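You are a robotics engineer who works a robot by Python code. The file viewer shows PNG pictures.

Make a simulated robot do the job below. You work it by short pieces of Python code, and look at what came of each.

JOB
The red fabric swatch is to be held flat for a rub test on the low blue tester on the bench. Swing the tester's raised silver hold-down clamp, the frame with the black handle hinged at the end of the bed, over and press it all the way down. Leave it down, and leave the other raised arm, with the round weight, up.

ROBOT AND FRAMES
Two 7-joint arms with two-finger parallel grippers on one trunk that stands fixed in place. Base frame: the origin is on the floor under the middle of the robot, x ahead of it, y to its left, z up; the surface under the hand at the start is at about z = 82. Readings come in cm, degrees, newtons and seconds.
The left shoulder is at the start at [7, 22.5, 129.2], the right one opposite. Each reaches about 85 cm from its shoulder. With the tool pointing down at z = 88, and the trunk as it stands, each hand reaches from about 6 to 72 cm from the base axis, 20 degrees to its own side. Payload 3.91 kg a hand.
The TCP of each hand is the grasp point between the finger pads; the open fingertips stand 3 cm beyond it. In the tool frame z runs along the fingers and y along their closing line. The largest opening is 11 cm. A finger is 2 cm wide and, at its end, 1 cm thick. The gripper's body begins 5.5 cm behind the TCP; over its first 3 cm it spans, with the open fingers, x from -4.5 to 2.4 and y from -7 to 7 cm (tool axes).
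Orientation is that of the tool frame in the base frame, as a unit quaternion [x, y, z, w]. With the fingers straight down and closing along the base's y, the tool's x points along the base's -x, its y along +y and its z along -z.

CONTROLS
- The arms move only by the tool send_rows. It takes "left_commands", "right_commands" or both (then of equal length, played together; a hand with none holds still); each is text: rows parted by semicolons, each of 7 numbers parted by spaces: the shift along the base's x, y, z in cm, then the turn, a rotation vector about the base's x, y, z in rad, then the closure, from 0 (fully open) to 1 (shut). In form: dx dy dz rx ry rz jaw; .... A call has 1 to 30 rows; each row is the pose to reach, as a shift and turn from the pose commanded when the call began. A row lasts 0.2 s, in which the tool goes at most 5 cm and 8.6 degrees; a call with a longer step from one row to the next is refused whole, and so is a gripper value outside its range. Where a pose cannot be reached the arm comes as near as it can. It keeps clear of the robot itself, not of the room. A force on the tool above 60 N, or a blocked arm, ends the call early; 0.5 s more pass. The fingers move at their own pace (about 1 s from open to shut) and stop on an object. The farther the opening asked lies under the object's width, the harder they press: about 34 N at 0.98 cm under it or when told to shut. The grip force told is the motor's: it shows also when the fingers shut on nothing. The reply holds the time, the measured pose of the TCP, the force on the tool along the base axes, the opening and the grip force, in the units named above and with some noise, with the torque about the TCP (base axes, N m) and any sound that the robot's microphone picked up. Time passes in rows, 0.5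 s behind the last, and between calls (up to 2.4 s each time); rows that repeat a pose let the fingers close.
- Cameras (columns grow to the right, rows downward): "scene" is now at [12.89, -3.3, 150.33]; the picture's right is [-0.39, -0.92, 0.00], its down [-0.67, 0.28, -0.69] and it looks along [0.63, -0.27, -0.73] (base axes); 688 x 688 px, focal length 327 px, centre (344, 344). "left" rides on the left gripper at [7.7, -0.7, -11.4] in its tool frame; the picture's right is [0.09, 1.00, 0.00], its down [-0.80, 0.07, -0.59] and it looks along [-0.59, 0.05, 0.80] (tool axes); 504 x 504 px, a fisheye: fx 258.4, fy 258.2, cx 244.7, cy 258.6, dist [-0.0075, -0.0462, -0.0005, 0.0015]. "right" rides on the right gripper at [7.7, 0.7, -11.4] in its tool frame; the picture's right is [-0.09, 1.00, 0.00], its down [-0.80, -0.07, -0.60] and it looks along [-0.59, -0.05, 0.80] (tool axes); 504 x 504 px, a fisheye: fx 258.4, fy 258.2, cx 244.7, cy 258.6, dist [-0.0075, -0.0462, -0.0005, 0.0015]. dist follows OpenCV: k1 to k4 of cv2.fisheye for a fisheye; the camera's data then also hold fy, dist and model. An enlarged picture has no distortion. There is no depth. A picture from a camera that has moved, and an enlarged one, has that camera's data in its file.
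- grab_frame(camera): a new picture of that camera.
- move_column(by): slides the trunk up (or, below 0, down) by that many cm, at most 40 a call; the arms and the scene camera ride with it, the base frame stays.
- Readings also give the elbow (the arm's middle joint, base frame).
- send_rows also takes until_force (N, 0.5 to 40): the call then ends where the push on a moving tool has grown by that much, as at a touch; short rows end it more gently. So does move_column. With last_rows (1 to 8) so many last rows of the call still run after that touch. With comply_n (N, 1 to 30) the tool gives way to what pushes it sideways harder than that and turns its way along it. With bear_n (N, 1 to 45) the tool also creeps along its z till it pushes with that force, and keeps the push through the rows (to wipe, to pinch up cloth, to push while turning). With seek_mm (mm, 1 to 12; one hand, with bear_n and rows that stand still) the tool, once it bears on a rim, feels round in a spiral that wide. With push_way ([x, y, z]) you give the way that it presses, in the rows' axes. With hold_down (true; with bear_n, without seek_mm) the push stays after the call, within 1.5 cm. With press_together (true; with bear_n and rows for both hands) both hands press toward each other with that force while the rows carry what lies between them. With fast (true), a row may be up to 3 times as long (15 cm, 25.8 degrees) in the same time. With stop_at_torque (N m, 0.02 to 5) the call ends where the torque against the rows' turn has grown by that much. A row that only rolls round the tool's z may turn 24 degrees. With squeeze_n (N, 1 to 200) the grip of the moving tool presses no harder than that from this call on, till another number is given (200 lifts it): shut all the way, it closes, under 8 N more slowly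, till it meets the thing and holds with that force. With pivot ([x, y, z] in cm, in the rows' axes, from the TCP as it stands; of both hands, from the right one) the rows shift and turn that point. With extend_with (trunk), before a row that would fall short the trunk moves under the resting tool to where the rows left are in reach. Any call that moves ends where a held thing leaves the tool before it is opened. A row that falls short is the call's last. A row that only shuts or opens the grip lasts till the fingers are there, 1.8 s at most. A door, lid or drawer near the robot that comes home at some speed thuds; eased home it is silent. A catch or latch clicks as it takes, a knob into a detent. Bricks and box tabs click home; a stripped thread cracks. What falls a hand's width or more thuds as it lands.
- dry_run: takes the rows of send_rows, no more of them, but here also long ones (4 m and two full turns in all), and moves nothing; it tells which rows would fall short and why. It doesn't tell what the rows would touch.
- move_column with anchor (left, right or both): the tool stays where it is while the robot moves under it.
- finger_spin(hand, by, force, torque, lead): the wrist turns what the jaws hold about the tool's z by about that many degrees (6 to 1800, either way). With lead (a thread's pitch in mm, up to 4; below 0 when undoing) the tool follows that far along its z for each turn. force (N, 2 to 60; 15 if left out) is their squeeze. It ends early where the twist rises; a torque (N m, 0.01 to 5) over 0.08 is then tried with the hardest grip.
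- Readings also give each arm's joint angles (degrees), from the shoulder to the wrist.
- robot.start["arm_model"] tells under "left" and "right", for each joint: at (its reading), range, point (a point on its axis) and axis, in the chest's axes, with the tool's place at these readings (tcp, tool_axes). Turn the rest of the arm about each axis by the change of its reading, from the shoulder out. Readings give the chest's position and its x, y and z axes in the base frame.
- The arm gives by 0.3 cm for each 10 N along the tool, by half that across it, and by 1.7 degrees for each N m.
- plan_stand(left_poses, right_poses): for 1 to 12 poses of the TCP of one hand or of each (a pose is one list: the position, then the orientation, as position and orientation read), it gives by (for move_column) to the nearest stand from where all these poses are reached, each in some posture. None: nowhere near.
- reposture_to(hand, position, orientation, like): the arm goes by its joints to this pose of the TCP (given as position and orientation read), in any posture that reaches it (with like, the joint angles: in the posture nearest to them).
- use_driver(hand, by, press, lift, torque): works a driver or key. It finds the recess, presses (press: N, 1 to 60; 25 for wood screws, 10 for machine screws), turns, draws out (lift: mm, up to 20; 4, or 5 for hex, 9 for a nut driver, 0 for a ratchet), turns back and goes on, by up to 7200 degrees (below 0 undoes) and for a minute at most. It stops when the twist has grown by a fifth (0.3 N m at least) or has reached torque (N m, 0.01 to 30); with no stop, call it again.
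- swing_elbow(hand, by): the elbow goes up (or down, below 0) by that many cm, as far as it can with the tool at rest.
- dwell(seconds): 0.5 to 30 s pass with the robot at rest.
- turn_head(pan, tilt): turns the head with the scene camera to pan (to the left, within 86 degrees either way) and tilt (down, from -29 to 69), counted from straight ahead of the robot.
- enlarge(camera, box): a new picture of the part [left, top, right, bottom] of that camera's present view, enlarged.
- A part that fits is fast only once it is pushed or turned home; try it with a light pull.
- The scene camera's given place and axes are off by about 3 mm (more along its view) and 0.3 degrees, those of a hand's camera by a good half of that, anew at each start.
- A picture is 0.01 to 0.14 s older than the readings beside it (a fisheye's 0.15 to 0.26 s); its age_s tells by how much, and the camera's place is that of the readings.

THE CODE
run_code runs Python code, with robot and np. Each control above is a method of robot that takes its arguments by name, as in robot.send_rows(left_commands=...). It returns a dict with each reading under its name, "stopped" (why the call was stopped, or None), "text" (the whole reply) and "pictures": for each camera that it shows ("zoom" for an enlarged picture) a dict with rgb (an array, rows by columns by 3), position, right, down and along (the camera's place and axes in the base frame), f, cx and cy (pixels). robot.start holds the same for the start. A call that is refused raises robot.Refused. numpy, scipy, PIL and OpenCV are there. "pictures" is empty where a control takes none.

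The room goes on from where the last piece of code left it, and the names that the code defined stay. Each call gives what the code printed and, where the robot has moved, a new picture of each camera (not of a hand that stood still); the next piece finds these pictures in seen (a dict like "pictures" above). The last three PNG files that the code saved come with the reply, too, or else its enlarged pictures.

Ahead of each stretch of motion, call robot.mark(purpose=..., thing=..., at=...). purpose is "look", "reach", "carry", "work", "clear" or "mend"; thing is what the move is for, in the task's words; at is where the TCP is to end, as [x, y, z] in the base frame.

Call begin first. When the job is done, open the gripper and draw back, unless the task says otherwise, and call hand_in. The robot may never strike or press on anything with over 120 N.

Request:
begin()

```text
The code runs in /workdir/runs/start0.
time_s: 0.0
left_position: [50.78, 5.84, 115.86]
left_orientation: [0.0, 1.0, 0.001, -0.001]
left_ft_force: [0.7, 0.6, -0.4]
left_ft_torque: [0.0, -0.03, -0.01]
left_opening: 11.0
left_grasp_force: 0.0
left_joint angles: [120.2, 16.3, -108.0, 85.5, -83.7, 29.3, 156.3]
left_elbow: [32.7, 28.9, 143.51]
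right_position: [30.46, -32.38, 121.38]
right_orientation: [0.0, 1.0, 0.001, -0.001]
right_ft_force: [0.3, -0.3, -0.3]
right_ft_torque: [-0.04, 0.04, 0.01]
right_opening: 10.98
right_grasp_force: 0.0
right_joint angles: [18.3, 131.1, 8.1, 135.8, -76.3, 46.9, 137.8]
right_elbow: [2.79, -45.0, 148.65]
trunk travel left (down, up): [-78.7, 15.3]
chest position: [0.51, -0.13, 129.16]
chest axes: [[1.0, 0.0, -0.0033], [0.0, 1.0, 0.0012], [0.0033, -0.0012, 1.0]]
head pan, tilt: [-22.9, 46.3]
at 0 s; pictures: scene, right, left
```

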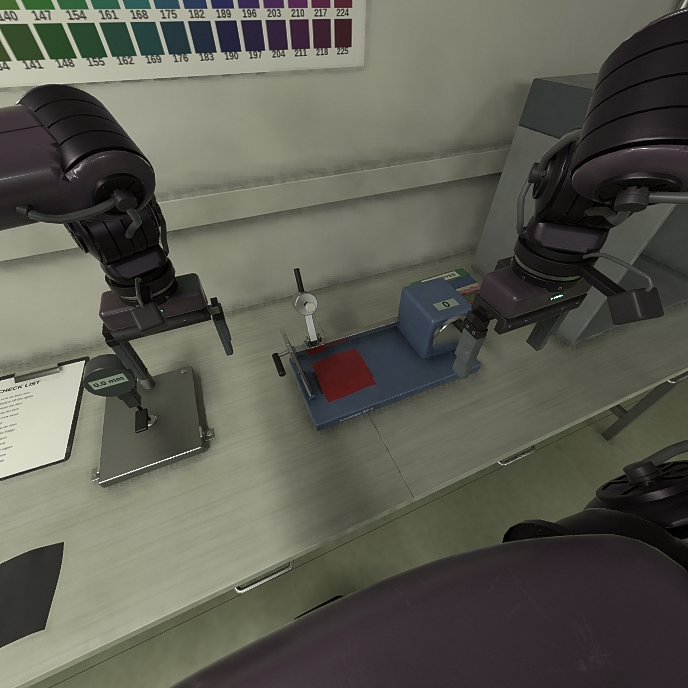

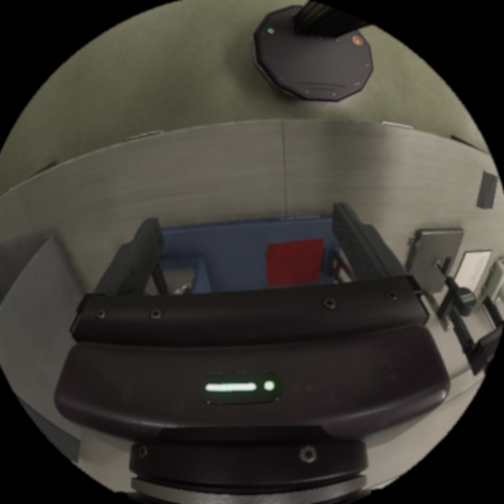

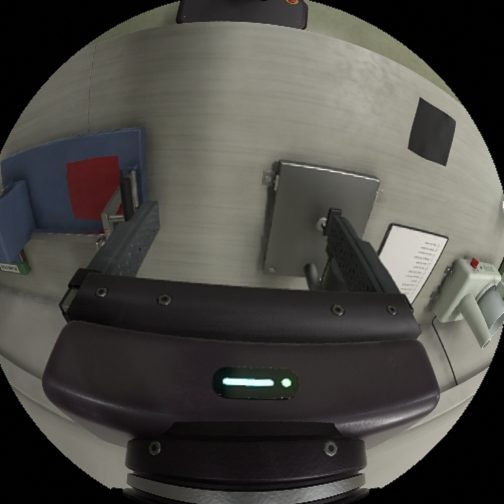

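```python
from PIL import Image
z1=robot.enlarge(camera="scene", box=[255,255,405,435])
z2=robot.enlarge(camera="scene", box=[260,310,370,420])
z3=robot.enlarge(camera="left", box=[50,120,190,260])
for i,z in enumerate([z1,z2,z3]):
    p=z['pictures']['zoom']
    print({k:v for k,v in p.items() if k!='rgb'}, p['rgb'].shape)
for c,p in robot.start['pictures'].items():
    print(c,{k:v for k,v in p.items() if k!='rgb'})
print(robot.start.keys())
```

```text
{'position': array([ 12.89,  -3.3 , 150.33]), 'right': array([-3.888e-01, -9.213e-01,  2.000e-04]), 'down': array([-0.6685,  0.282 , -0.6882]), 'along': array([ 0.634 , -0.2677, -0.7255]), 'f': 1250.4, 'cx': 397.5, 'cy': 340.2, 'age_s': 0.101} (688, 688, 3)
{'position': array([ 12.89,  -3.3 , 150.33]), 'right': array([-3.888e-01, -9.213e-01,  2.000e-04]), 'down': array([-0.6685,  0.282 , -0.6882]), 'along': array([ 0.634 , -0.2677, -0.7255]), 'f': 2046.0, 'cx': 525.4, 'cy': 212.7, 'age_s': 0.101} (688, 688, 3)
{'position': array([ 43.24,   5.16, 127.33]), 'right': array([-0.0871,  0.9962,  0.0014]), 'down': array([0.8024, 0.0693, 0.5928]), 'along': array([ 0.5904,  0.0527, -0.8054]), 'f': 516.2, 'cx': 614.8, 'cy': 469.1, 'age_s': 0.16} (504, 504, 3)
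scene {'position': array([ 12.89,  -3.3 , 150.33]), 'right': array([-3.888e-01, -9.213e-01,  2.000e-04]), 'down': array([-0.6685,  0.282 , -0.6882]), 'along': array([ 0.634 , -0.2677, -0.7255]), 'f': 327.1, 'cx': 344.0, 'cy': 344.0, 'age_s': 0.101}
right {'position': array([ 22.8 , -31.76, 132.72]), 'right': array([0.087 , 0.9962, 0.0017]), 'down': array([ 0.8013, -0.0709,  0.594 ]), 'along': array([ 0.5919, -0.0503, -0.8045]), 'f': 258.4, 'cx': 244.7, 'cy': 258.6, 'fy': 258.2, 'dist': array([-0.0075, -0.0462, -0.0005,  0.0015]), 'model': 'fisheye', 'age_s': 0.184}
left {'position': array([ 43.24,   5.16, 127.33]), 'right': array([-0.0871,  0.9962,  0.0014]), 'down': array([0.8024, 0.0693, 0.5928]), 'along': array([ 0.5904,  0.0527, -0.8054]), 'f': 258.4, 'cx': 244.7, 'cy': 258.6, 'fy': 258.2, 'dist': array([-0.0075, -0.0462, -0.0005,  0.0015]), 'model': 'fisheye', 'age_s': 0.16}
dict_keys(['stopped', 'text', 'time_s', 'left_position', 'left_orientation', 'left_ft_force', 'left_ft_torque', 'left_opening', 'left_grasp_force', 'left_joint angles', 'left_elbow', 'right_position', 'right_orientation', 'right_ft_force', 'right_ft_torque', 'right_opening', 'right_grasp_force', 'right_joint angles', 'right_elbow', 'trunk travel left (down, up)', 'chest position', 'chest axes', 'head pan, tilt', 'pictures', 'arm_model'])
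at 0 s; pictures: 002_zoom.png, 003_zoom.png, 004_zoom.png
```

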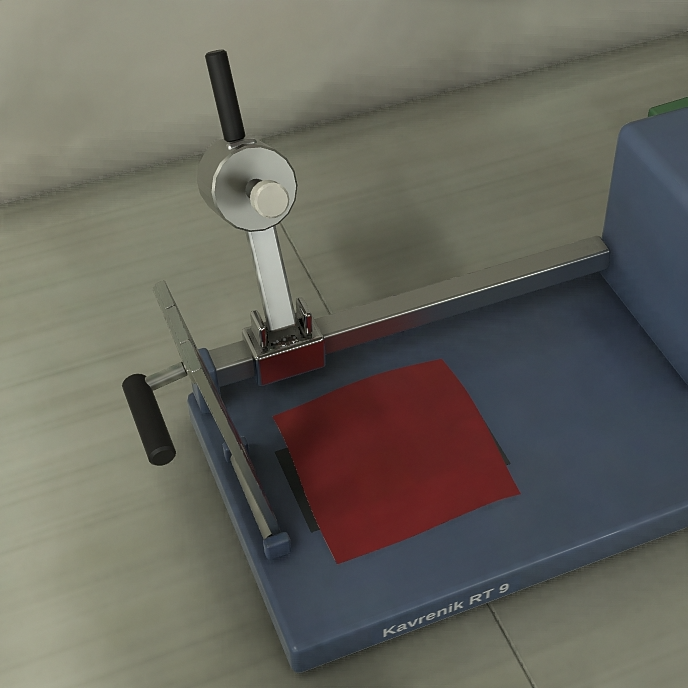

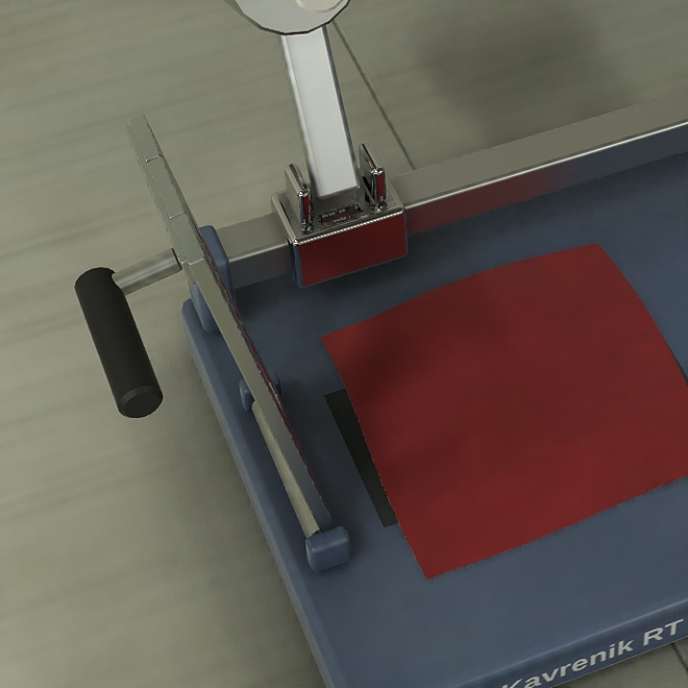

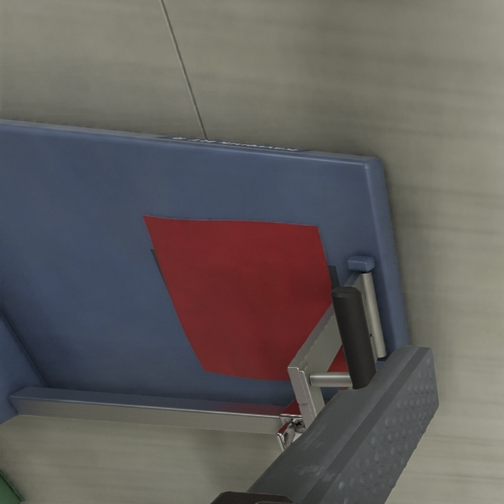

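```python
z4=robot.enlarge(camera="right", box=[255,195,375,315])
z5=robot.enlarge(camera="left", box=[85,155,169,239])
z6=robot.enlarge(camera="right", box=[310,230,370,290])
for i,z in enumerate([z4,z5,z6]):
    p=z['pictures']['zoom']
    print({k:v for k,v in p.items() if k!='rgb'}, p['rgb'].shape)
print(robot.start['arm_model'])
```

```text
{'position': array([ 22.8 , -31.76, 132.72]), 'right': array([0.087 , 0.9962, 0.0017]), 'down': array([ 0.8013, -0.0709,  0.594 ]), 'along': array([ 0.5919, -0.0503, -0.8045]), 'f': 950.5, 'cx': -37.9, 'cy': 267.4, 'age_s': 0.184} (504, 504, 3)
{'position': array([ 43.24,   5.16, 127.33]), 'right': array([-0.0871,  0.9962,  0.0014]), 'down': array([0.8024, 0.0693, 0.5928]), 'along': array([ 0.5904,  0.0527, -0.8054]), 'f': 1049.2, 'cx': 821.1, 'cy': 559.5, 'age_s': 0.16} (504, 504, 3)
{'position': array([ 22.8 , -31.76, 132.72]), 'right': array([0.087 , 0.9962, 0.0017]), 'down': array([ 0.8013, -0.0709,  0.594 ]), 'along': array([ 0.5919, -0.0503, -0.8045]), 'f': 1836.1, 'cx': -474.6, 'cy': 241.0, 'age_s': 0.184} (504, 504, 3)
{'left': {'at': [120.16, 16.29, -107.98, 85.53, -83.7, 29.31, 156.29], 'range': [[-66.0, 170.0], [-23.0, 147.0], [-147.0, 147.0], [2.0, 144.0], [-84.0, 84.0], [-115.0, 115.0], [-172.0, 172.0]], 'point': [[6.58, 15.66, 0.02], [6.58, 22.66, 0.01], [14.03, 25.19, 4.38], [32.2, 29.26, 14.29], [46.6, 4.64, 12.65], [50.0, 6.11, 6.12], [50.03, 6.1, 0.62]], 'axis': [[0.0, -1.0, 0.0012], [-0.5052, 0.001, 0.863], [-0.8284, -0.2811, -0.4846], [0.4059, 0.2952, -0.865], [-0.7958, -0.3513, -0.4933], [-0.4022, 0.9155, -0.0032], [-0.0052, 0.0012, 1.0]], 'slides': [False, False, False, False, False, False, False], 'tcp': [50.1, 6.09, -12.88], 'tool_axes': [[-1.0, -0.0001, -0.0052], [-0.0001, 1.0, -0.0012], [0.0052, -0.0012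, -1.0]]}, 'right': {'at': [18.31, 131.14, 8.13, 135.77, -76.31, 46.85, 137.84], 'range': [[-66.0, 170.0], [-23.0, 147.0], [-147.0, 147.0], [2.0, 144.0], [-84.0, 84.0], [-115.0, 115.0], [-172.0, 172.0]], 'point': [[6.58, -15.34, 0.06], [6.58, -22.34, 0.07], [4.7, -29.11, 5.69], [2.13, -44.73, 19.64], [25.39, -28.42, 16.6], [29.47, -32.1, 11.5], [29.5, -32.11, 6.0]], 'axis': [[0.0, -1.0, 0.0012], [-0.9483, -0.0004, -0.3172], [-0.2087, -0.7523, 0.6248], [-0.3706, 0.6521, 0.6614], [0.5029, -0.4578, 0.7332], [0.671, 0.7414, 0.0027], [0.0057, -0.0015, -1.0]], 'slides': [False, False, False, False, False, False, False], 'tcp': [29.58, -32.13, -7.5], 'tool_axes': [[-1.0, -0.0002, -0.0057], [-0.0002, 1.0, -0.0015], [0.0057, -0.0015, -1.0]]}}
at 0 s; pictures: 005_zoom.png, 006_zoom.png, 007_zoom.png
```

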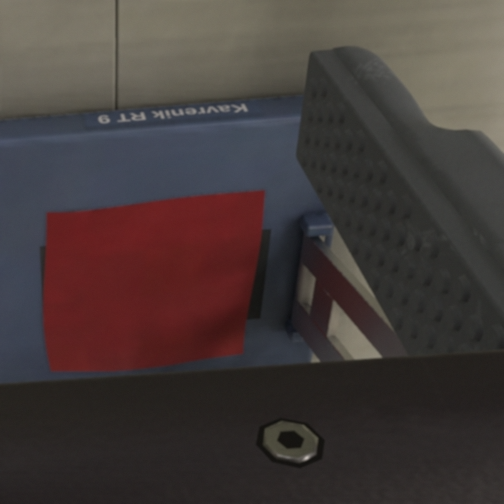

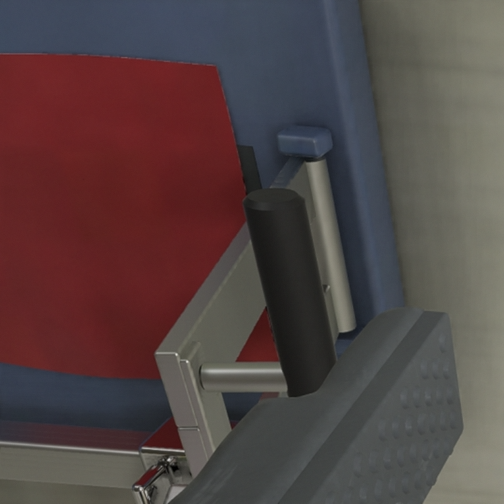

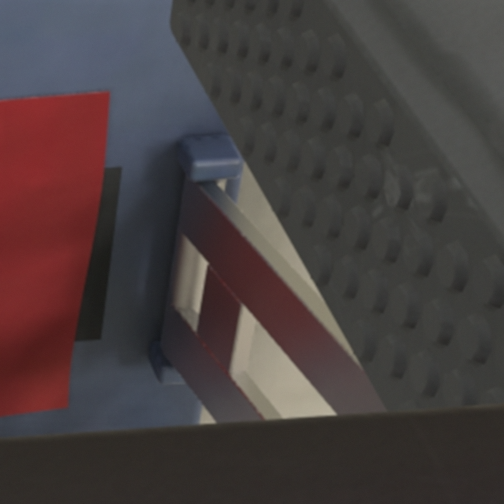

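```python
P={n:z['pictures']['zoom'] for n,z in dict(z1=z1,z2=z2,z3=z3,z4=z4,z5=z5,z6=z6).items()}
def ray(p,u,v):
    if p.get('model')=='fisheye':
        import cv2
        K=np.array([[p['f'],0,p['cx']],[0,p['fy'],p['cy']],[0,0,1.]])
        x,y=cv2.fisheye.undistortPoints(np.array([[[u,v]]],float),K,np.array(p['dist'],float))[0,0]
    else:
        x=(u-p['cx'])/p['f'];y=(v-p['cy'])/p['f']
    d=p['along']+x*p['right']+y*p['down']
    return np.array(p['position']),d/np.linalg.norm(d)
def tri(obs):
    A=np.zeros((3,3));b=np.zeros(3);R=[]
    for n,u,v in obs:
        o,d=ray(P[n],u,v);M=np.eye(3)-np.outer(d,d);A+=M;b+=M@o;R.append((o,M))
    X=np.linalg.solve(A,b)
    return X.round(2),[round(float(np.linalg.norm(M@(X-o))),2) for o,M in R]
def onp(n,u,v,ax,val):
    o,d=ray(P[n],u,v);return (o+d*(val-o[ax])/d[ax]).round(2)
def proj(p,X):
    d=np.array(X)-p['position'];x,y,z=d@p['right'],d@p['down'],d@p['along']
    if p.get('model')=='fisheye':
        r=np.hypot(x,y);t=np.arctan2(r,z);k=p['dist'];td=t*(1+k[0]*t**2+k[1]*t**4+k[2]*t**6+k[3]*t**8)
        return np.array([p['cx']+p['f']*td*x/r,p['cy']+p['fy']*td*y/r])
    return np.array([p['cx']+p['f']*x/z,p['cy']+p['f']*y/z])
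print('swatch near-left',tri([('z2',427,578),('z5',218,66),('z6',109,92)]))
print('swatch near-right',tri([('z1',520,493),('z3',144,215),('z4',48,212)]))
print('swatch far-right',tri([('z1',443,360),('z3',203,371),('z4',50,370)]))
print('swatch far-left',tri([('z2',322,337),('z6',67,407)]))
print('block',tri([('z2',327,539),('z5',305,135),('z6',213,152)]))
print('handle near end',tri([('z2',139,401),('z5',274,198)]))
print('frame top near corner',tri([('z2',193,263),('z5',168,353)]))
print('post at frame',tri([('z2',177,260),('z5',203,377)]))
print('pad near-left',tri([('z2',387,527),('z5',253,146),('z6',121,168)]))
print('base corner',tri([('z1',292,655),('z3',378,160)]))
```

```text
swatch near-left (array([ 53.68, -16.51,  85.15]), [0.17, 0.26, 0.09])
swatch near-right (array([ 54.03, -29.21,  85.22]), [0.2, 0.29, 0.1])
swatch far-right (array([ 66.64, -29.52,  85.28]), [0.06, 0.17, 0.13])
swatch far-left (array([ 66.44, -16.77,  85.3 ]), [0.02, 0.02])
block (array([ 55.7, -13.4,  86.2]), [0.48, 0.37, 0.18])
handle near end (array([ 52.42,  -7.35, 101.86]), [0.16, 0.16])
frame top near corner (array([ 56.23, -10.33, 102.9 ]), [0.12, 0.12])
post at frame (array([ 57.2 , -10.01, 102.22]), [0.1, 0.1])
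pad near-left (array([ 56.48, -15.89,  85.16]), [0.15, 0.25, 0.11])
base corner (array([ 48.97, -11.61,  84.75]), [0.44, 0.44])
at 0 s; pictures: none, as the robot has not moved
```

```python
for n,c,b in [('z7','scene',[385,265,505,385]),('z8','right',[140,215,240,315]),('z9','scene',[440,210,680,400])]:
    P[n]=robot.enlarge(camera=c,box=b)['pictures']['zoom']
for c in ['scene','left','right']:P[c+'0']=robot.start['pictures'][c]
```

```text
at 0 s; pictures: 008_zoom.png, 009_zoom.png, 010_zoom.png
```

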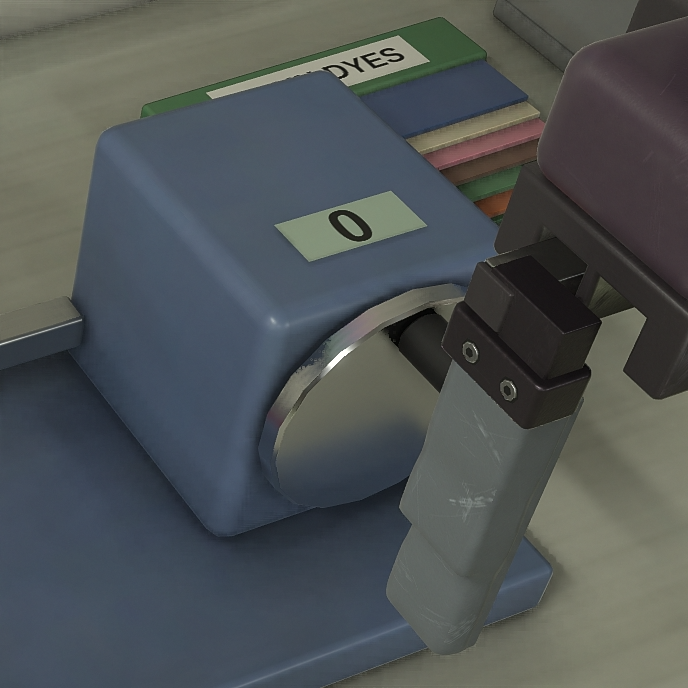

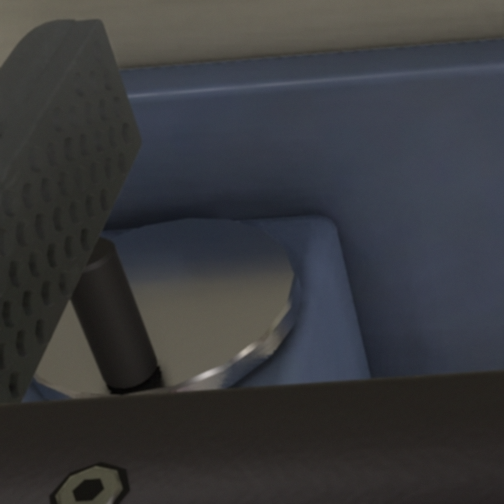

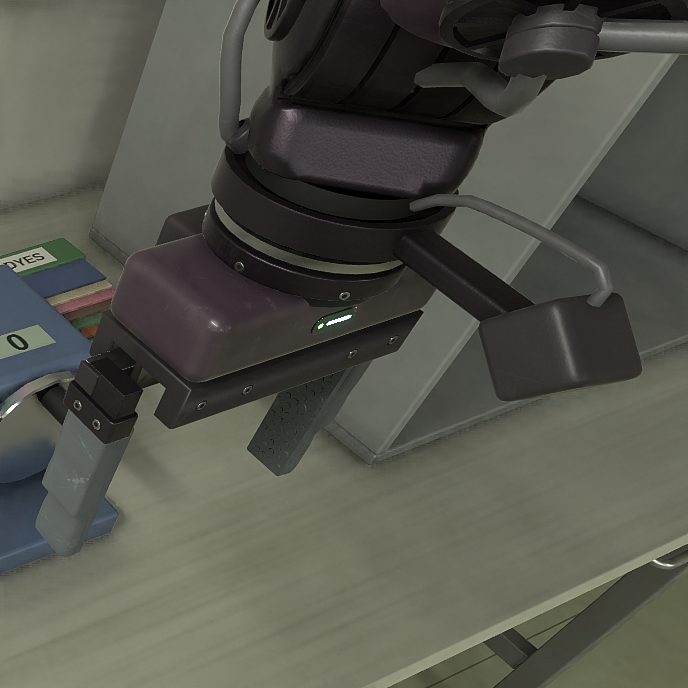

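```python
print('housing bottom corner',tri([('z7',222,535),('z8',333,217)]))
c=tri([('z7',222,535),('z8',333,217)])[0]
print('housing top',onp('z7',272,322,0,c[0]+0.3))
print('crank root',tri([('z7',410,325),('z8',137,385)]))
print('carriage front top-right corner',tri([('z2',405,210),('z5',142,452)]))
print('rail right end top near',tri([('z1',608,252),('z3',20,388)]))
for y in(-18.5,-19.5,-20.5):
    print(y,'finger tip',onp('z1',270,198,1,y),'weight',onp('z1',254,188,1,y),'top',onp('z1',217,53,1,y))
print('far block',tri([('z2',262,385),('z6',175,362)]))
print('barrel', tri([('z2',315,530),('z5',317,162)]), tri([('z2',260,403),('z5',346,332)]))
print('frame top far',onp('z2',135,116,2,102.9))
print('handle far end',onp('z2',95,283,2,101.86))
print('base near edge',onp('z1',292,655,2,84.9),onp('z1',688,505,2,84.9),onp('z7',552,570,2,84.9))
from scipy.spatial.transform import Rotation as Rot
R0=Rot.from_quat(robot.start['right_orientation']);p0=np.array(robot.start['right_position'])
Rdown=Rot.from_quat([0,1,0,0])
def ori(pitch,lean,yaw=0):
    return Rot.from_euler('z',yaw,degrees=True)*Rot.from_euler('x',lean,degrees=True)*Rot.from_euler('y',-pitch,degrees=True)*Rdown
def rows(poses,p0,R0):
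    return '; '.join(' '.join('%.4f'%v for v in [*(np.array(p)-p0),*(R*R0.inv()).as_rotvec(),j]) for p,R,j in poses)
for pitch,lean in[(0,20),(25,20),(30,15),(40,0),(40,15)]:
    R=ori(pitch,lean);zt=R.apply([0,0,1])
    H=np.array([54.6,-7.35,101.85]);E=np.array([54.6,-30.2,88.9]);M=np.array([54.6,-23,100])
    ps=[(H-8*zt,R,.55),(H-zt,R,.55),(M-zt,R,.9),(E-zt,R,.9)]
    print(pitch,lean,zt.round(2),robot.dry_run(right_commands=rows(ps,p0,R0))['text'])
```

```text
housing bottom corner (array([ 55.93, -43.82,  86.51]), [0.03, 0.03])
housing top [ 56.23 -43.7   99.32]
crank root (array([ 55.38, -50.25,  97.68]), [0.1, 0.1])
carriage front top-right corner (array([ 68.14, -21.24,  89.29]), [0.13, 0.13])
rail right end top near (array([ 68.19, -43.15,  88.64]), [0.64, 0.64])
-18.5 finger tip [ 68.25 -18.5  102.53] weight [ 71.74 -18.5  100.64] top [ 77.18 -18.5  107.09]
-19.5 finger tip [ 71.89 -19.5   99.39] weight [ 75.61 -19.5   97.37] top [ 81.41 -19.5  104.25]
-20.5 finger tip [ 75.54 -20.5   96.24] weight [ 79.48 -20.5   94.1 ] top [ 85.64 -20.5  101.4 ]
far block (array([ 64.26, -13.56,  85.99]), [0.14, 0.14])
barrel (array([ 56.44, -13.02,  86.44]), [0.26, 0.26]) (array([ 63.44, -13.16,  86.08]), [0.09, 0.09])
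frame top far [ 63.52 -10.5  102.9 ]
handle far end [ 57.71  -7.45 101.86]
base near edge [ 49.18 -11.96  84.9 ] [ 49.41 -38.94  84.9 ] [ 49.43 -57.52  84.9 ]
0 20 [ 0.    0.34 -0.94] right hand would fall short: row 2, 3, 4 (row 2: joint 1, 2 at its end (1 is at the shoulder); short by 7.0 cm and 0.0 degrees; another posture of the arm reaches the last pose; with extend_with the robot looks for a place from which the rows are in reach)
25 20 [ 0.42  0.31 -0.85] every row is in reach
30 15 [ 0.5   0.22 -0.84] right hand would fall short: row 2 (row 2: joint 1, 2 at its end (1 is at the shoulder); short by 0.8 cm and 0.0 degrees; another posture of the arm reaches the last pose; with extend_with the robot looks for a place from which the rows are in reach)
40 0 [ 0.64  0.   -0.77] right hand would fall short: row 1, 2, 3 (row 1: joint 1, 5, 7 at its end (1 is at the shoulder); short by 12.2 cm and 14.0 degrees; another posture of the arm reaches the last pose; with extend_with the robot looks for a place from which the rows are in reach)
40 15 [ 0.64  0.2  -0.74] right hand would fall short: row 1, 2 (row 1: joint 1, 7 at its end (1 is at the shoulder); short by 3.7 cm and 5.0 degrees; another posture of the arm reaches the last pose; with extend_with the robot looks for a place from which the rows are in reach)
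at 0 s; pictures: scene
```

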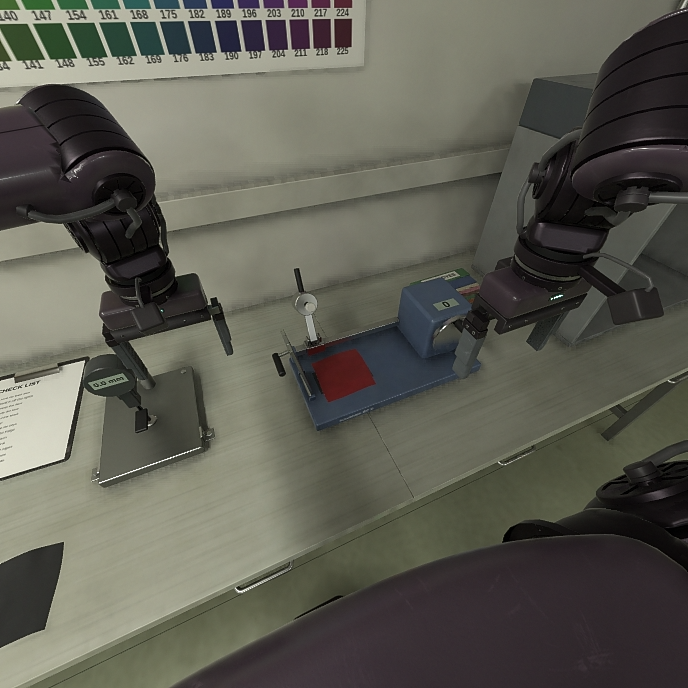

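```python
from scipy.spatial.transform import Slerp
Rg=ori(25,21);zt=Rg.apply([0,0,1])
H=np.array([54.2,-7.38,101.85])
pre=H-6.5*zt
N=14;sl=Slerp([0,1],Rot.concatenate([R0,Rg]))
ease=lambda t:(1-np.cos(np.pi*t))/2
ctrl=pre-7*zt
ps=[]
for i in range(1,N+1):
    s=ease(i/N)
    ps.append(((1-s)**2*p0+2*s*(1-s)*ctrl+s*s*pre,sl(s),0.6*min(1,i/8)))
pp=np.array([p0]+[p for p,_,_ in ps]);print(np.linalg.norm(np.diff(pp,axis=0),axis=1).round(1))
d=robot.dry_run(right_commands=rows(ps+[(H-0.7*zt,Rg,.6)],p0,R0));print(d['text'])
if 'every row is in reach' in d['text']:
    robot.mark(purpose="reach",thing="black handle of the hold-down clamp",at=list(map(float,H-zt)))
    r=robot.send_rows(right_commands=rows(ps,p0,R0));print(r['text'])
    cp,cR=pre.copy(),Rg
```

```text
[0.7 2.1 3.2 4.  4.4 4.4 4.1 3.5 2.8 2.1 1.5 1.  0.6 0.2]
every row is in reach
time_s: 3.8
left_position: [50.79, 5.87, 115.86]
left_orientation: [0.0, 1.0, 0.001, -0.001]
left_ft_force: [-0.2, 0.5, -0.1]
left_ft_torque: [-0.03, -0.03, -0.03]
left_opening: 11.0
left_grasp_force: 0.0
left_joint angles: [120.3, 16.3, -107.8, 85.8, -83.8, 29.3, 156.5]
left_elbow: [32.45, 29.01, 143.37]
right_position: [51.16, -9.48, 107.5]
right_orientation: [0.038, 0.961, 0.176, 0.211]
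right_ft_force: [0.3, -0.9, -0.3]
right_ft_torque: [0.01, -0.03, 0.0]
right_opening: 4.39
right_grasp_force: 0.1
right_joint angles: [-55.1, 139.1, 50.3, 118.8, -38.7, -4.0, 169.5]
right_elbow: [27.06, -40.85, 142.06]
right joints allow a turn about the tool's z of: [0.0, -340.0]
trunk travel left (down, up): [-78.7, 15.3]
chest position: [0.56, -0.14, 129.1]
chest axes: [[1.0, 0.0, -0.0044], [0.0, 1.0, 0.0007], [0.0044, -0.0007, 1.0]]
head pan, tilt: [-22.9, 46.3]
at 4 s; pictures: scene, right
```

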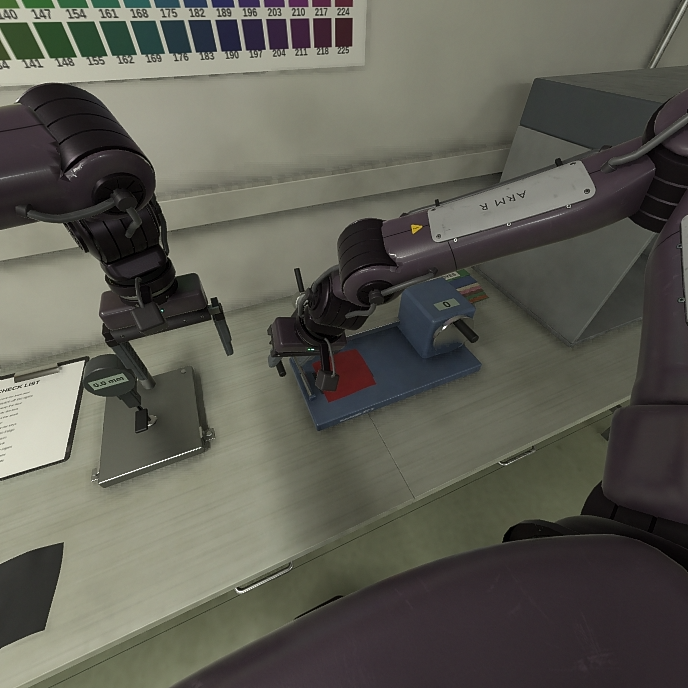

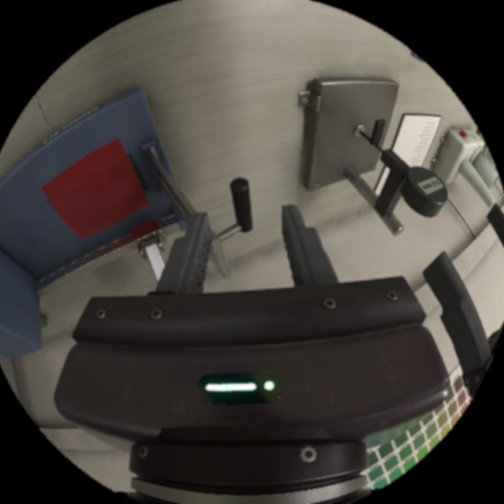

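```python
for n,c,b in [('a1','right',[170,165,290,285]),('a2','right',[115,125,205,215]),('a3','left',[85,155,169,239])]:
    P[n]=robot.enlarge(camera=c,box=b)['pictures']['zoom']
for X in ([52.42,-7.35,101.86],[57.7,-7.45,101.86],[57.2,-10.01,102.22],[63.5,-10.5,102.9]):print(proj(P['a1'],X).round())
for X in ([55.7,-13.4,86.2],[56.3,-13.3,85.8],[63.5,-13.45,85.8],[53.68,-16.51,85.15]):print(proj(P['a2'],X).round())
```

```text
[308. 100.]
[325. 277.]
[219. 320.]
[250. 477.]
[219. 148.]
[230. 159.]
[324. 365.]
[47. 87.]
at 4 s; pictures: 020_zoom.png, 021_zoom.png, 022_zoom.png
```

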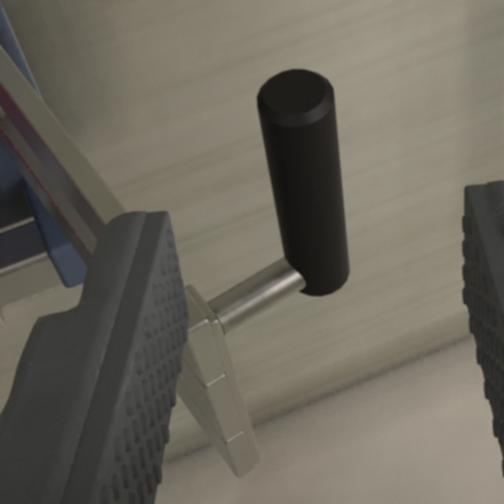

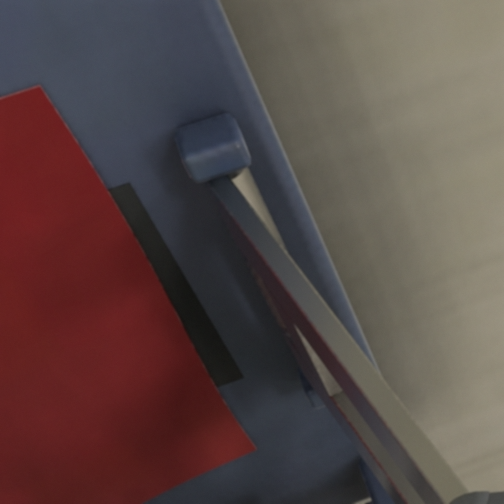

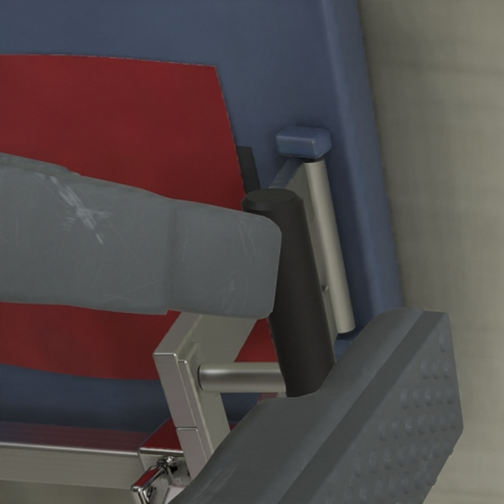

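```python
print('handle near end',tri([('z2',139,402),('z5',274,197),('a1',295,93)]), tri([('z5',274,197),('a1',295,93)]))
print('post at frame',tri([('z2',177,260),('z5',203,377),('a1',213,318)]),tri([('z5',203,377),('a1',213,318)]))
print('top corner +y',tri([('z5',178,353),('a1',209,318)]))
print('top seam',tri([('z2',178,217),('z5',190,427),('a1',216,380)]),tri([('z5',190,427),('a1',216,380)]))
print('swatch NL',tri([('z2',427,578),('z5',218,66),('z6',109,92),('a2',40,86)]),tri([('z5',218,66),('a2',40,86)]))
print('pad NL',tri([('z2',387,527),('z5',253,146),('z6',121,168),('a2',129,183)]))
print('pad FL',tri([('z2',325,395),('z6',101,339),('a2',242,377)]))
print('block top',tri([('z2',327,539),('z5',304,143),('z6',214,165),('a2',219,163)]))
for n,u,v in[('z5',316,163),('a2',232,178),('z2',316,533)]:
    print('barrel near',n,onp(n,u,v,2,85.9))
print('handle dia',77/P['a1']['f']*((np.array([52.6,-7.4,101.8])-P['a1']['position'])@P['a1']['along']))
print('frame side',[onp('a2',u,v,0,56.25) for u,v in[(211,184),(229,178),(425,490),(458,483)]])
```

```text
handle near end (array([ 52.5 ,  -7.44, 101.6 ]), [0.19, 0.15, 0.07]) (array([ 52.46,  -7.43, 101.49]), [0.06, 0.06])
post at frame (array([ 57.29, -10.07, 102.08]), [0.12, 0.1, 0.04]) (array([ 57.24, -10.07, 102.04]), [0.04, 0.04])
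top corner +y (array([ 56.29, -10.2 , 102.64]), [0.07, 0.07])
top seam (array([ 58.5 , -10.49, 102.73]), [0.11, 0.15, 0.05]) (array([ 58.45, -10.45, 102.72]), [0.1, 0.1])
swatch NL (array([ 53.66, -16.54,  85.15]), [0.18, 0.26, 0.09, 0.11]) (array([ 53.68, -16.63,  84.75]), [0.14, 0.14])
pad NL (array([ 56.47, -15.92,  85.16]), [0.14, 0.26, 0.11, 0.07])
pad FL (array([ 63.38, -15.93,  85.35]), [0.1, 0.02, 0.12])
block top (array([ 55.92, -13.45,  86.32]), [0.23, 0.35, 0.04, 0.12])
barrel near z5 [ 56.48 -13.06  85.9 ]
barrel near a2 [ 56.73 -13.46  85.9 ]
barrel near z2 [ 56.9  -13.29  85.9 ]
handle dia 1.3602724836601308
frame side [array([ 56.25, -13.95,  86.64]), array([ 56.25, -13.47,  86.64]), array([ 56.25, -11.75,  98.91]), array([ 56.25, -11.07,  99.04])]
at 4 s; pictures: none, as the robot has not moved
```

```python
H=np.array([54.2,-7.44,101.6]);hinge=np.array([54.2,-13.45,85.7])
g=H-1.0*zt
ps=[(cp+(g-cp)*ease(i/6),Rg,0.6+0.1*i/6) for i in range(1,7)]+[(g,Rg,1.0)]*2
def arc(deg):return hinge+Rot.from_euler('x',deg,degrees=True).apply(H-hinge)
d=robot.dry_run(right_commands=rows(ps+[(arc(a)-zt,Rg,1) for a in range(10,111,10)],cp,cR));print(d['text'])
def show(r):
    print({k:r[k] for k in r if k.startswith('right_') or k in('stopped','time_s')}); 
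    print([l for l in r['text'].split('\n') if not l.startswith(('left','right_','chest','head','trunk','time'))])
if 'every row is in reach' in d['text']:
    robot.mark(purpose="reach",thing="black handle of the hold-down clamp",at=list(map(float,g)))
    r=robot.send_rows(right_commands=rows(ps,cp,cR),squeeze_n=8);show(r)
    cp=g.copy()
```

```text
right hand would fall short: row 19 (row 19: joint 1, 2 at its end (1 is at the shoulder); short by 1.7 cm and 0.0 degrees; another posture of the arm reaches the last pose; with extend_with the robot looks for a place from which the rows are in reach)
at 4 s; pictures: scene
```

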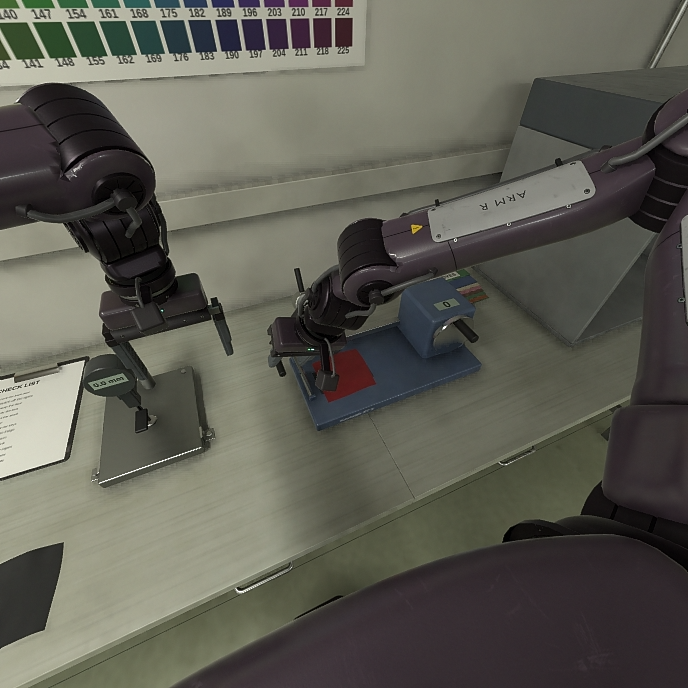

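```python
for pe,le in[(25,21),(25,28),(32,21),(32,15),(25,15),(35,25)]:
    q=list(ps)
    for a in range(10,101,10):
        R=ori(25+(pe-25)*a/100,21+(le-21)*a/100);q.append((arc(a)-R.apply([0,0,1]),R,1))
    e=q[-1][0]
    q+=[(e-[0,0,k*.5],R,1) for k in range(1,9)]
    print(pe,le,robot.dry_run(right_commands=rows(q,cp,cR))['text'][:150])
```

```text
25 21 right hand would fall short: row 22, 23, 24, 25, 26 (row 22: joint 1, 2 at its end (1 is at the shoulder); short by 0.7 cm and 0.0 degrees; another po
25 28 right hand would fall short: row 19, 20, 21, 22, 23, 24, 25, 26 (row 19: joint 1 at its end (1 is at the shoulder); short by 0.4 cm and 0.0 degrees; a
32 21 right hand would fall short: row 21, 22, 23, 24, 25, 26 (row 21: joint 1, 2 at its end (1 is at the shoulder); short by 0.7 cm and 0.0 degrees; anothe
32 15 right hand would fall short: row 22, 23, 24, 25, 26 (row 22: joint 1, 2 at its end (1 is at the shoulder); short by 0.5 cm and 0.0 degrees; another po
25 15 right hand would fall short: row 23, 24, 25, 26 (row 23: joint 1, 2 at its end (1 is at the shoulder); short by 0.6 cm and 0.0 degrees; another postur
35 25 right hand would fall short: row 19, 20, 21, 22, 23, 24, 25, 26 (row 19: joint 1 at its end (1 is at the shoulder); short by 0.7 cm and 0.0 degrees; a
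at 4 s; pictures: scene
```

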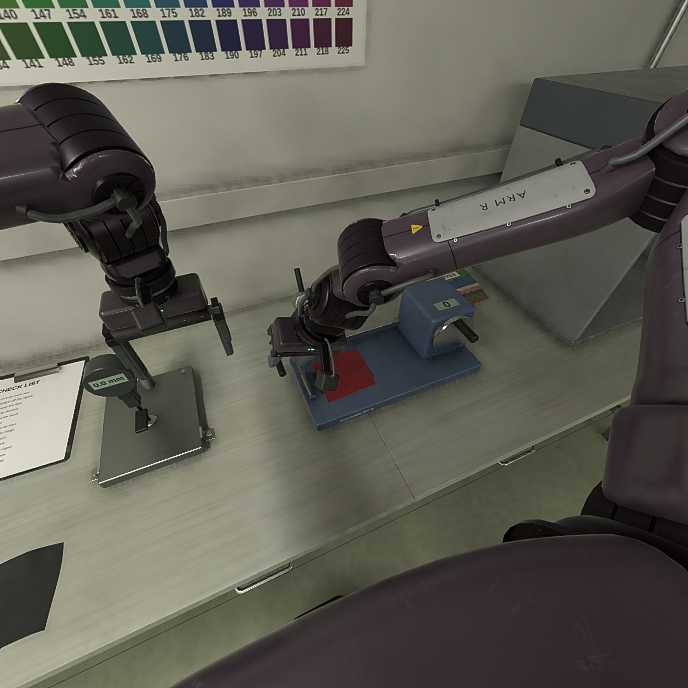

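```python
robot.mark(purpose="reach",thing="black handle of the hold-down clamp",at=list(map(float,g)))
r=robot.send_rows(right_commands=rows(ps,cp,cR),squeeze_n=8);show(r)
cp=g.copy()
P['b1']=robot.enlarge(camera='right',box=[170,175,310,315])['pictures']['zoom']
```

```text
{'stopped': None, 'time_s': 7.5, 'right_position': [53.64, -7.91, 102.49], 'right_orientation': [0.039, 0.961, 0.175, 0.212], 'right_ft_force': [-0.4, -4.5, 0.1], 'right_mean force': [-0.63, -4.46, -0.21], 'right_ft_torque': [-0.04, -0.03, 0.09], 'right_opening': 1.33, 'right_grasp_force': 7.1, 'right_joint angles': [-63.6, 145.5, 48.9, 111.2, -33.0, -7.6, 167.4], 'right_elbow': [30.44, -38.21, 139.23]}
["right joints allow a turn about the tool's z of: [0.0, -340.0]"]
at 8 s; pictures: scene, right, 033_zoom.png
```

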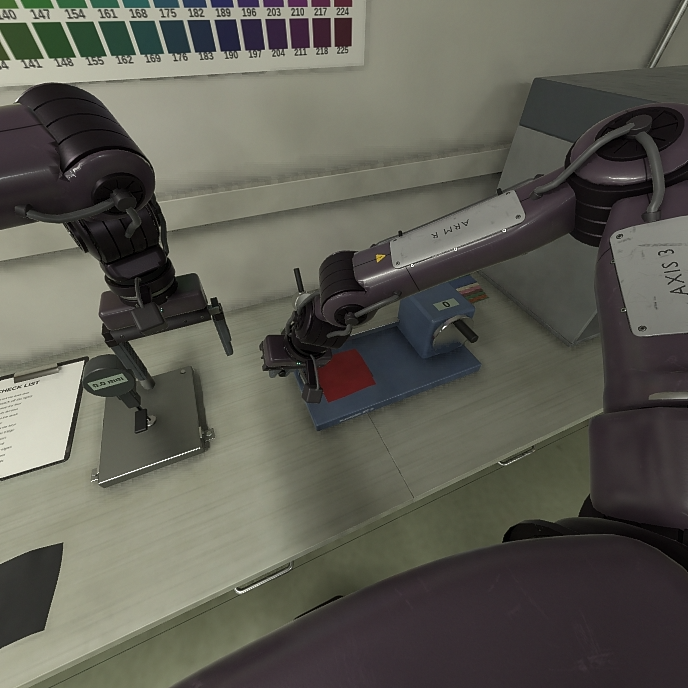

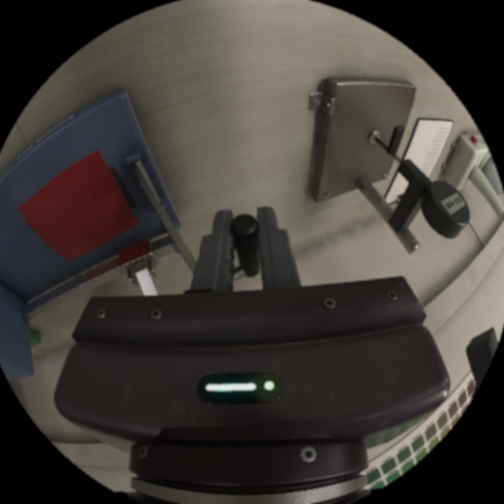

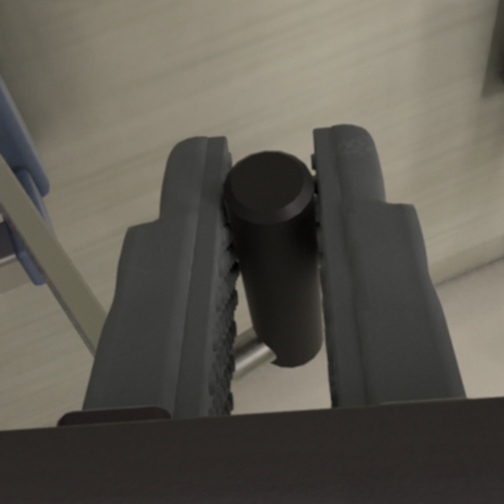

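```python
off=np.array([-0.05,-0.12,0])
def pose(a):
    R=ori(25,21-4*a/100)
    return arc(a)+off-R.apply([0,0,1]),R
angs=list(np.linspace(0,86,29)[1:])
ps=[(*pose(a),1.0) for a in angs]
robot.mark(purpose="work",thing="silver hold-down clamp",at=list(map(float,pose(100)[0])))
r=robot.send_rows(right_commands=rows(ps,cp,cR),until_force=15);show(r)
if r['stopped'] is None: cp,cR=ps[-1][0],ps[-1][1]
P['c1']=robot.enlarge(camera='right',box=[170,150,400,320])['pictures']['zoom']
P['c2']=robot.enlarge(camera='scene',box=[275,300,415,440])['pictures']['zoom']
P['c3']=robot.enlarge(camera='left',box=[30,120,170,260])['pictures']['zoom']
```

```text
{'stopped': "stopped in row 28 (right hand): the force on the tool changed by as much as was asked; the commanded pose now lies on the row's line, as far along as the tool got", 'time_s': 18.6, 'right_position': [53.14, -29.73, 93.32], 'right_orientation': [0.033, 0.966, 0.144, 0.213], 'right_ft_force': [0.0, 0.1, 0.1], 'right_ft_torque': [0.05, 0.03, 0.02], 'right_opening': 1.19, 'right_grasp_force': 0.1, 'right_joint angles': [-60.7, 125.1, 22.4, 104.1, -15.6, 0.5, 137.5], 'right_elbow': [23.49, -46.64, 136.25]}
["right joints allow a turn about the tool's z of: [30.0, -320.0]", 'heard: click', "stopped in row 28 (right hand): the force on the tool changed by as much as was asked; the commanded pose now lies on the row's line, as far along as the tool got"]
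at 19 s; pictures: scene, right, 036_zoom.png, 037_zoom.png, 038_zoom.png
```

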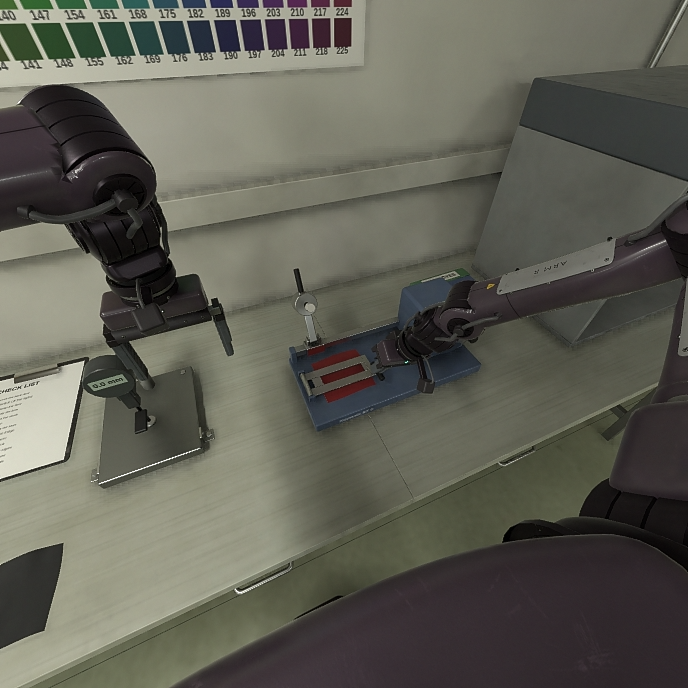

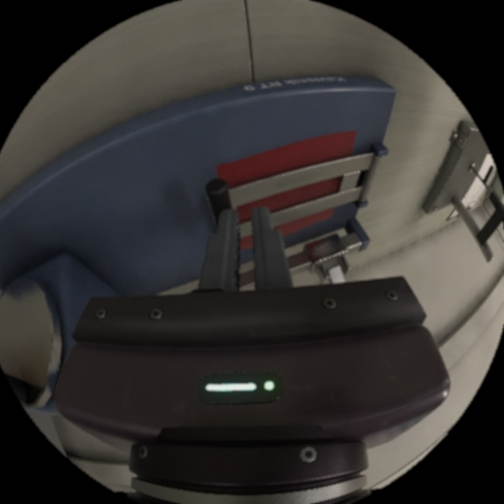

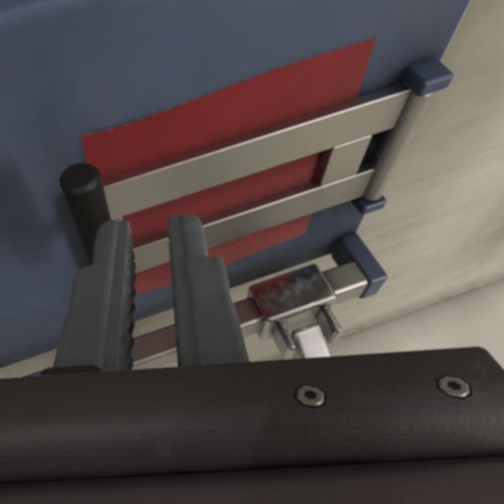

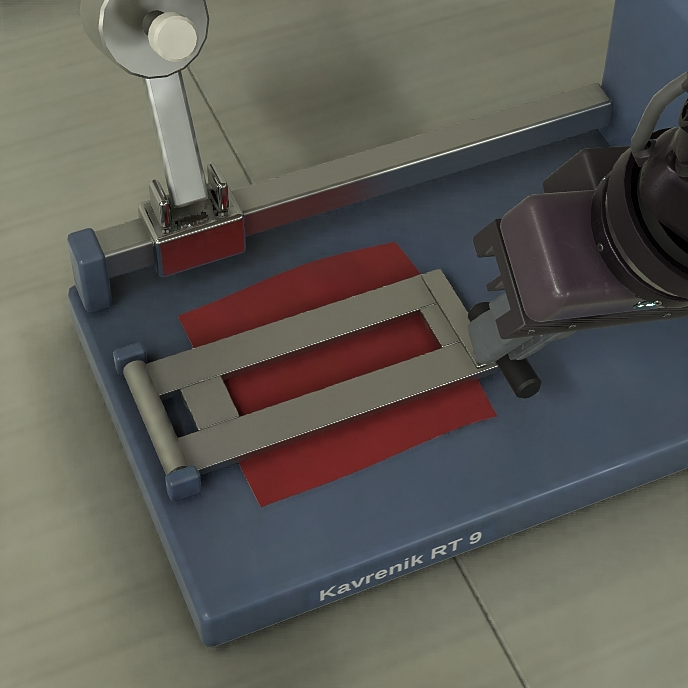

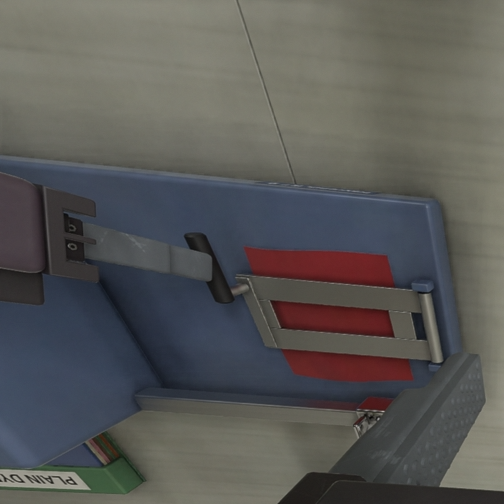

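```python
P['d1']=robot.enlarge(camera='right',box=[185,155,265,235])['pictures']['zoom']
P['d2']=robot.enlarge(camera='scene',box=[345,340,405,400])['pictures']['zoom']
P['d3']=robot.enlarge(camera='left',box=[45,145,105,205])['pictures']['zoom']
print('handle near end',tri([('c1',80,178),('c2',527,387),('c3',194,236)]))
print('frame corner',tri([('c2',494,364),('c3',236,274)]))
print('frame far corner',tri([('c2',440,269),('c3',266,345)]))
print('frame seam near hinge',tri([('c1',333,148),('c2',239,417),('c3',389,309)]))
print('block',tri([('c1',431,73),('c2',183,477),('c3',422,287)]))
print('swatch NL',tri([('c1',374,39),('c2',261,506),('c3',387,256)]))
print('swatch NR',tri([('c1',82,135),('c2',496,416),('c3',244,247)]))
print(arc(100),arc(95))
```

```text
handle near end (array([ 52.93, -30.29,  88.37]), [0.15, 0.23, 0.22])
frame corner (array([ 56.33, -30.14,  86.18]), [0.17, 0.17])
frame far corner (array([ 63.35, -30.47,  85.93]), [0.19, 0.19])
frame seam near hinge (array([ 58.88, -17.4 ,  85.31]), [0.19, 0.14, 0.32])
block (array([ 56.17, -13.51,  85.63]), [0.19, 0.32, 0.13])
swatch NL (array([ 53.96, -16.63,  84.71]), [0.06, 0.14, 0.2])
swatch NR (array([ 54.35, -29.55,  84.64]), [0.11, 0.18, 0.19])
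[ 54.2        -30.15206882  88.85768857] [ 54.2        -29.81330171  90.30135383]
at 19 s; pictures: 040_zoom.png, 041_zoom.png, 042_zoom.png
```

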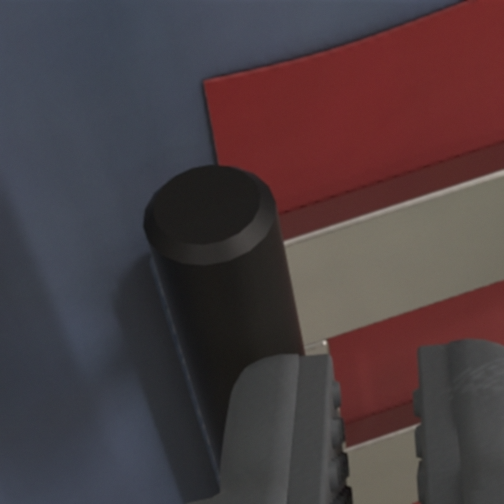

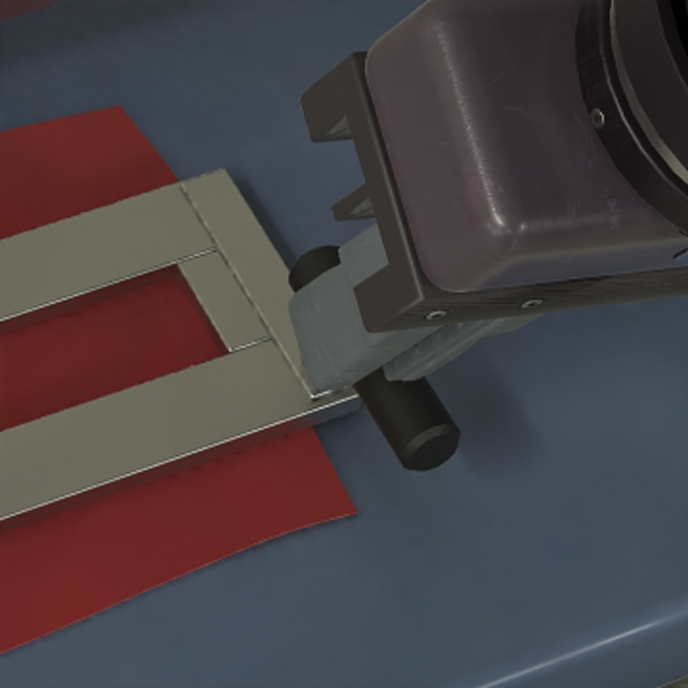

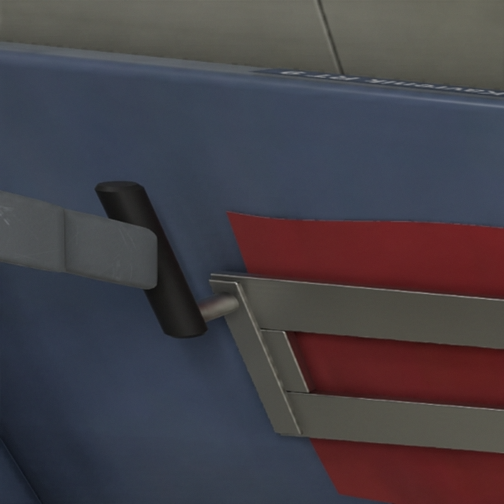

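```python
cp=np.array(r['right_position']);cR=Rot.from_quat(r['right_orientation'])
Rp=ori(23,11);zp=Rp.apply([0,0,1])
above=np.array([55.8,-30.38,90.6])-3*zp
sl=Slerp([0,1],Rot.concatenate([cR,Rp]))
ps=[(cp+(above-cp)*ease(i/5),sl(ease(i/5)),1.0) for i in range(1,6)]+[(above-[0,0,0.2*k],Rp,1.0) for k in range(1,13)]
d=robot.dry_run(right_commands=rows(ps,cp,cR));print(above,d['text'])
if 'every row is in reach' in d['text']:
    robot.mark(purpose="work",thing="silver hold-down clamp",at=list(map(float,above-[0,0,1.2])))
    r=robot.send_rows(right_commands=rows(ps,cp,cR),until_force=16,squeeze_n=200);show(r)
    P['e1']=robot.enlarge(camera='right',box=[170,150,400,320])['pictures']['zoom']
    P['e2']=robot.enlarge(camera='scene',box=[345,340,405,400])['pictures']['zoom']
    P['e3']=robot.enlarge(camera='left',box=[45,145,105,205])['pictures']['zoom']
```

```text
[ 54.62780661 -30.90692182  93.31077776] every row is in reach
{'stopped': "stopped in row 14 (right hand): the force on the tool changed by as much as was asked; the commanded pose now lies on the row's line, as far along as the tool got", 'time_s': 22.6, 'right_position': [54.73, -31.07, 92.37], 'right_orientation': [0.02, 0.975, 0.096, 0.201], 'right_ft_force': [0.1, 0.4, 3.4], 'right_ft_torque': [0.0, -0.03, 0.0], 'right_opening': 0.02, 'right_grasp_force': 0.1, 'right_joint angles': [-63.3, 130.4, 23.6, 99.2, -18.7, 0.8, 138.5], 'right_elbow': [25.72, -45.0, 136.75]}
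["right joints allow a turn about the tool's z of: [30.0, -320.0]", "stopped in row 14 (right hand): the force on the tool changed by as much as was asked; the commanded pose now lies on the row's line, as far along as the tool got"]
at 23 s; pictures: scene, right, 045_zoom.png, 046_zoom.png, 047_zoom.png
```

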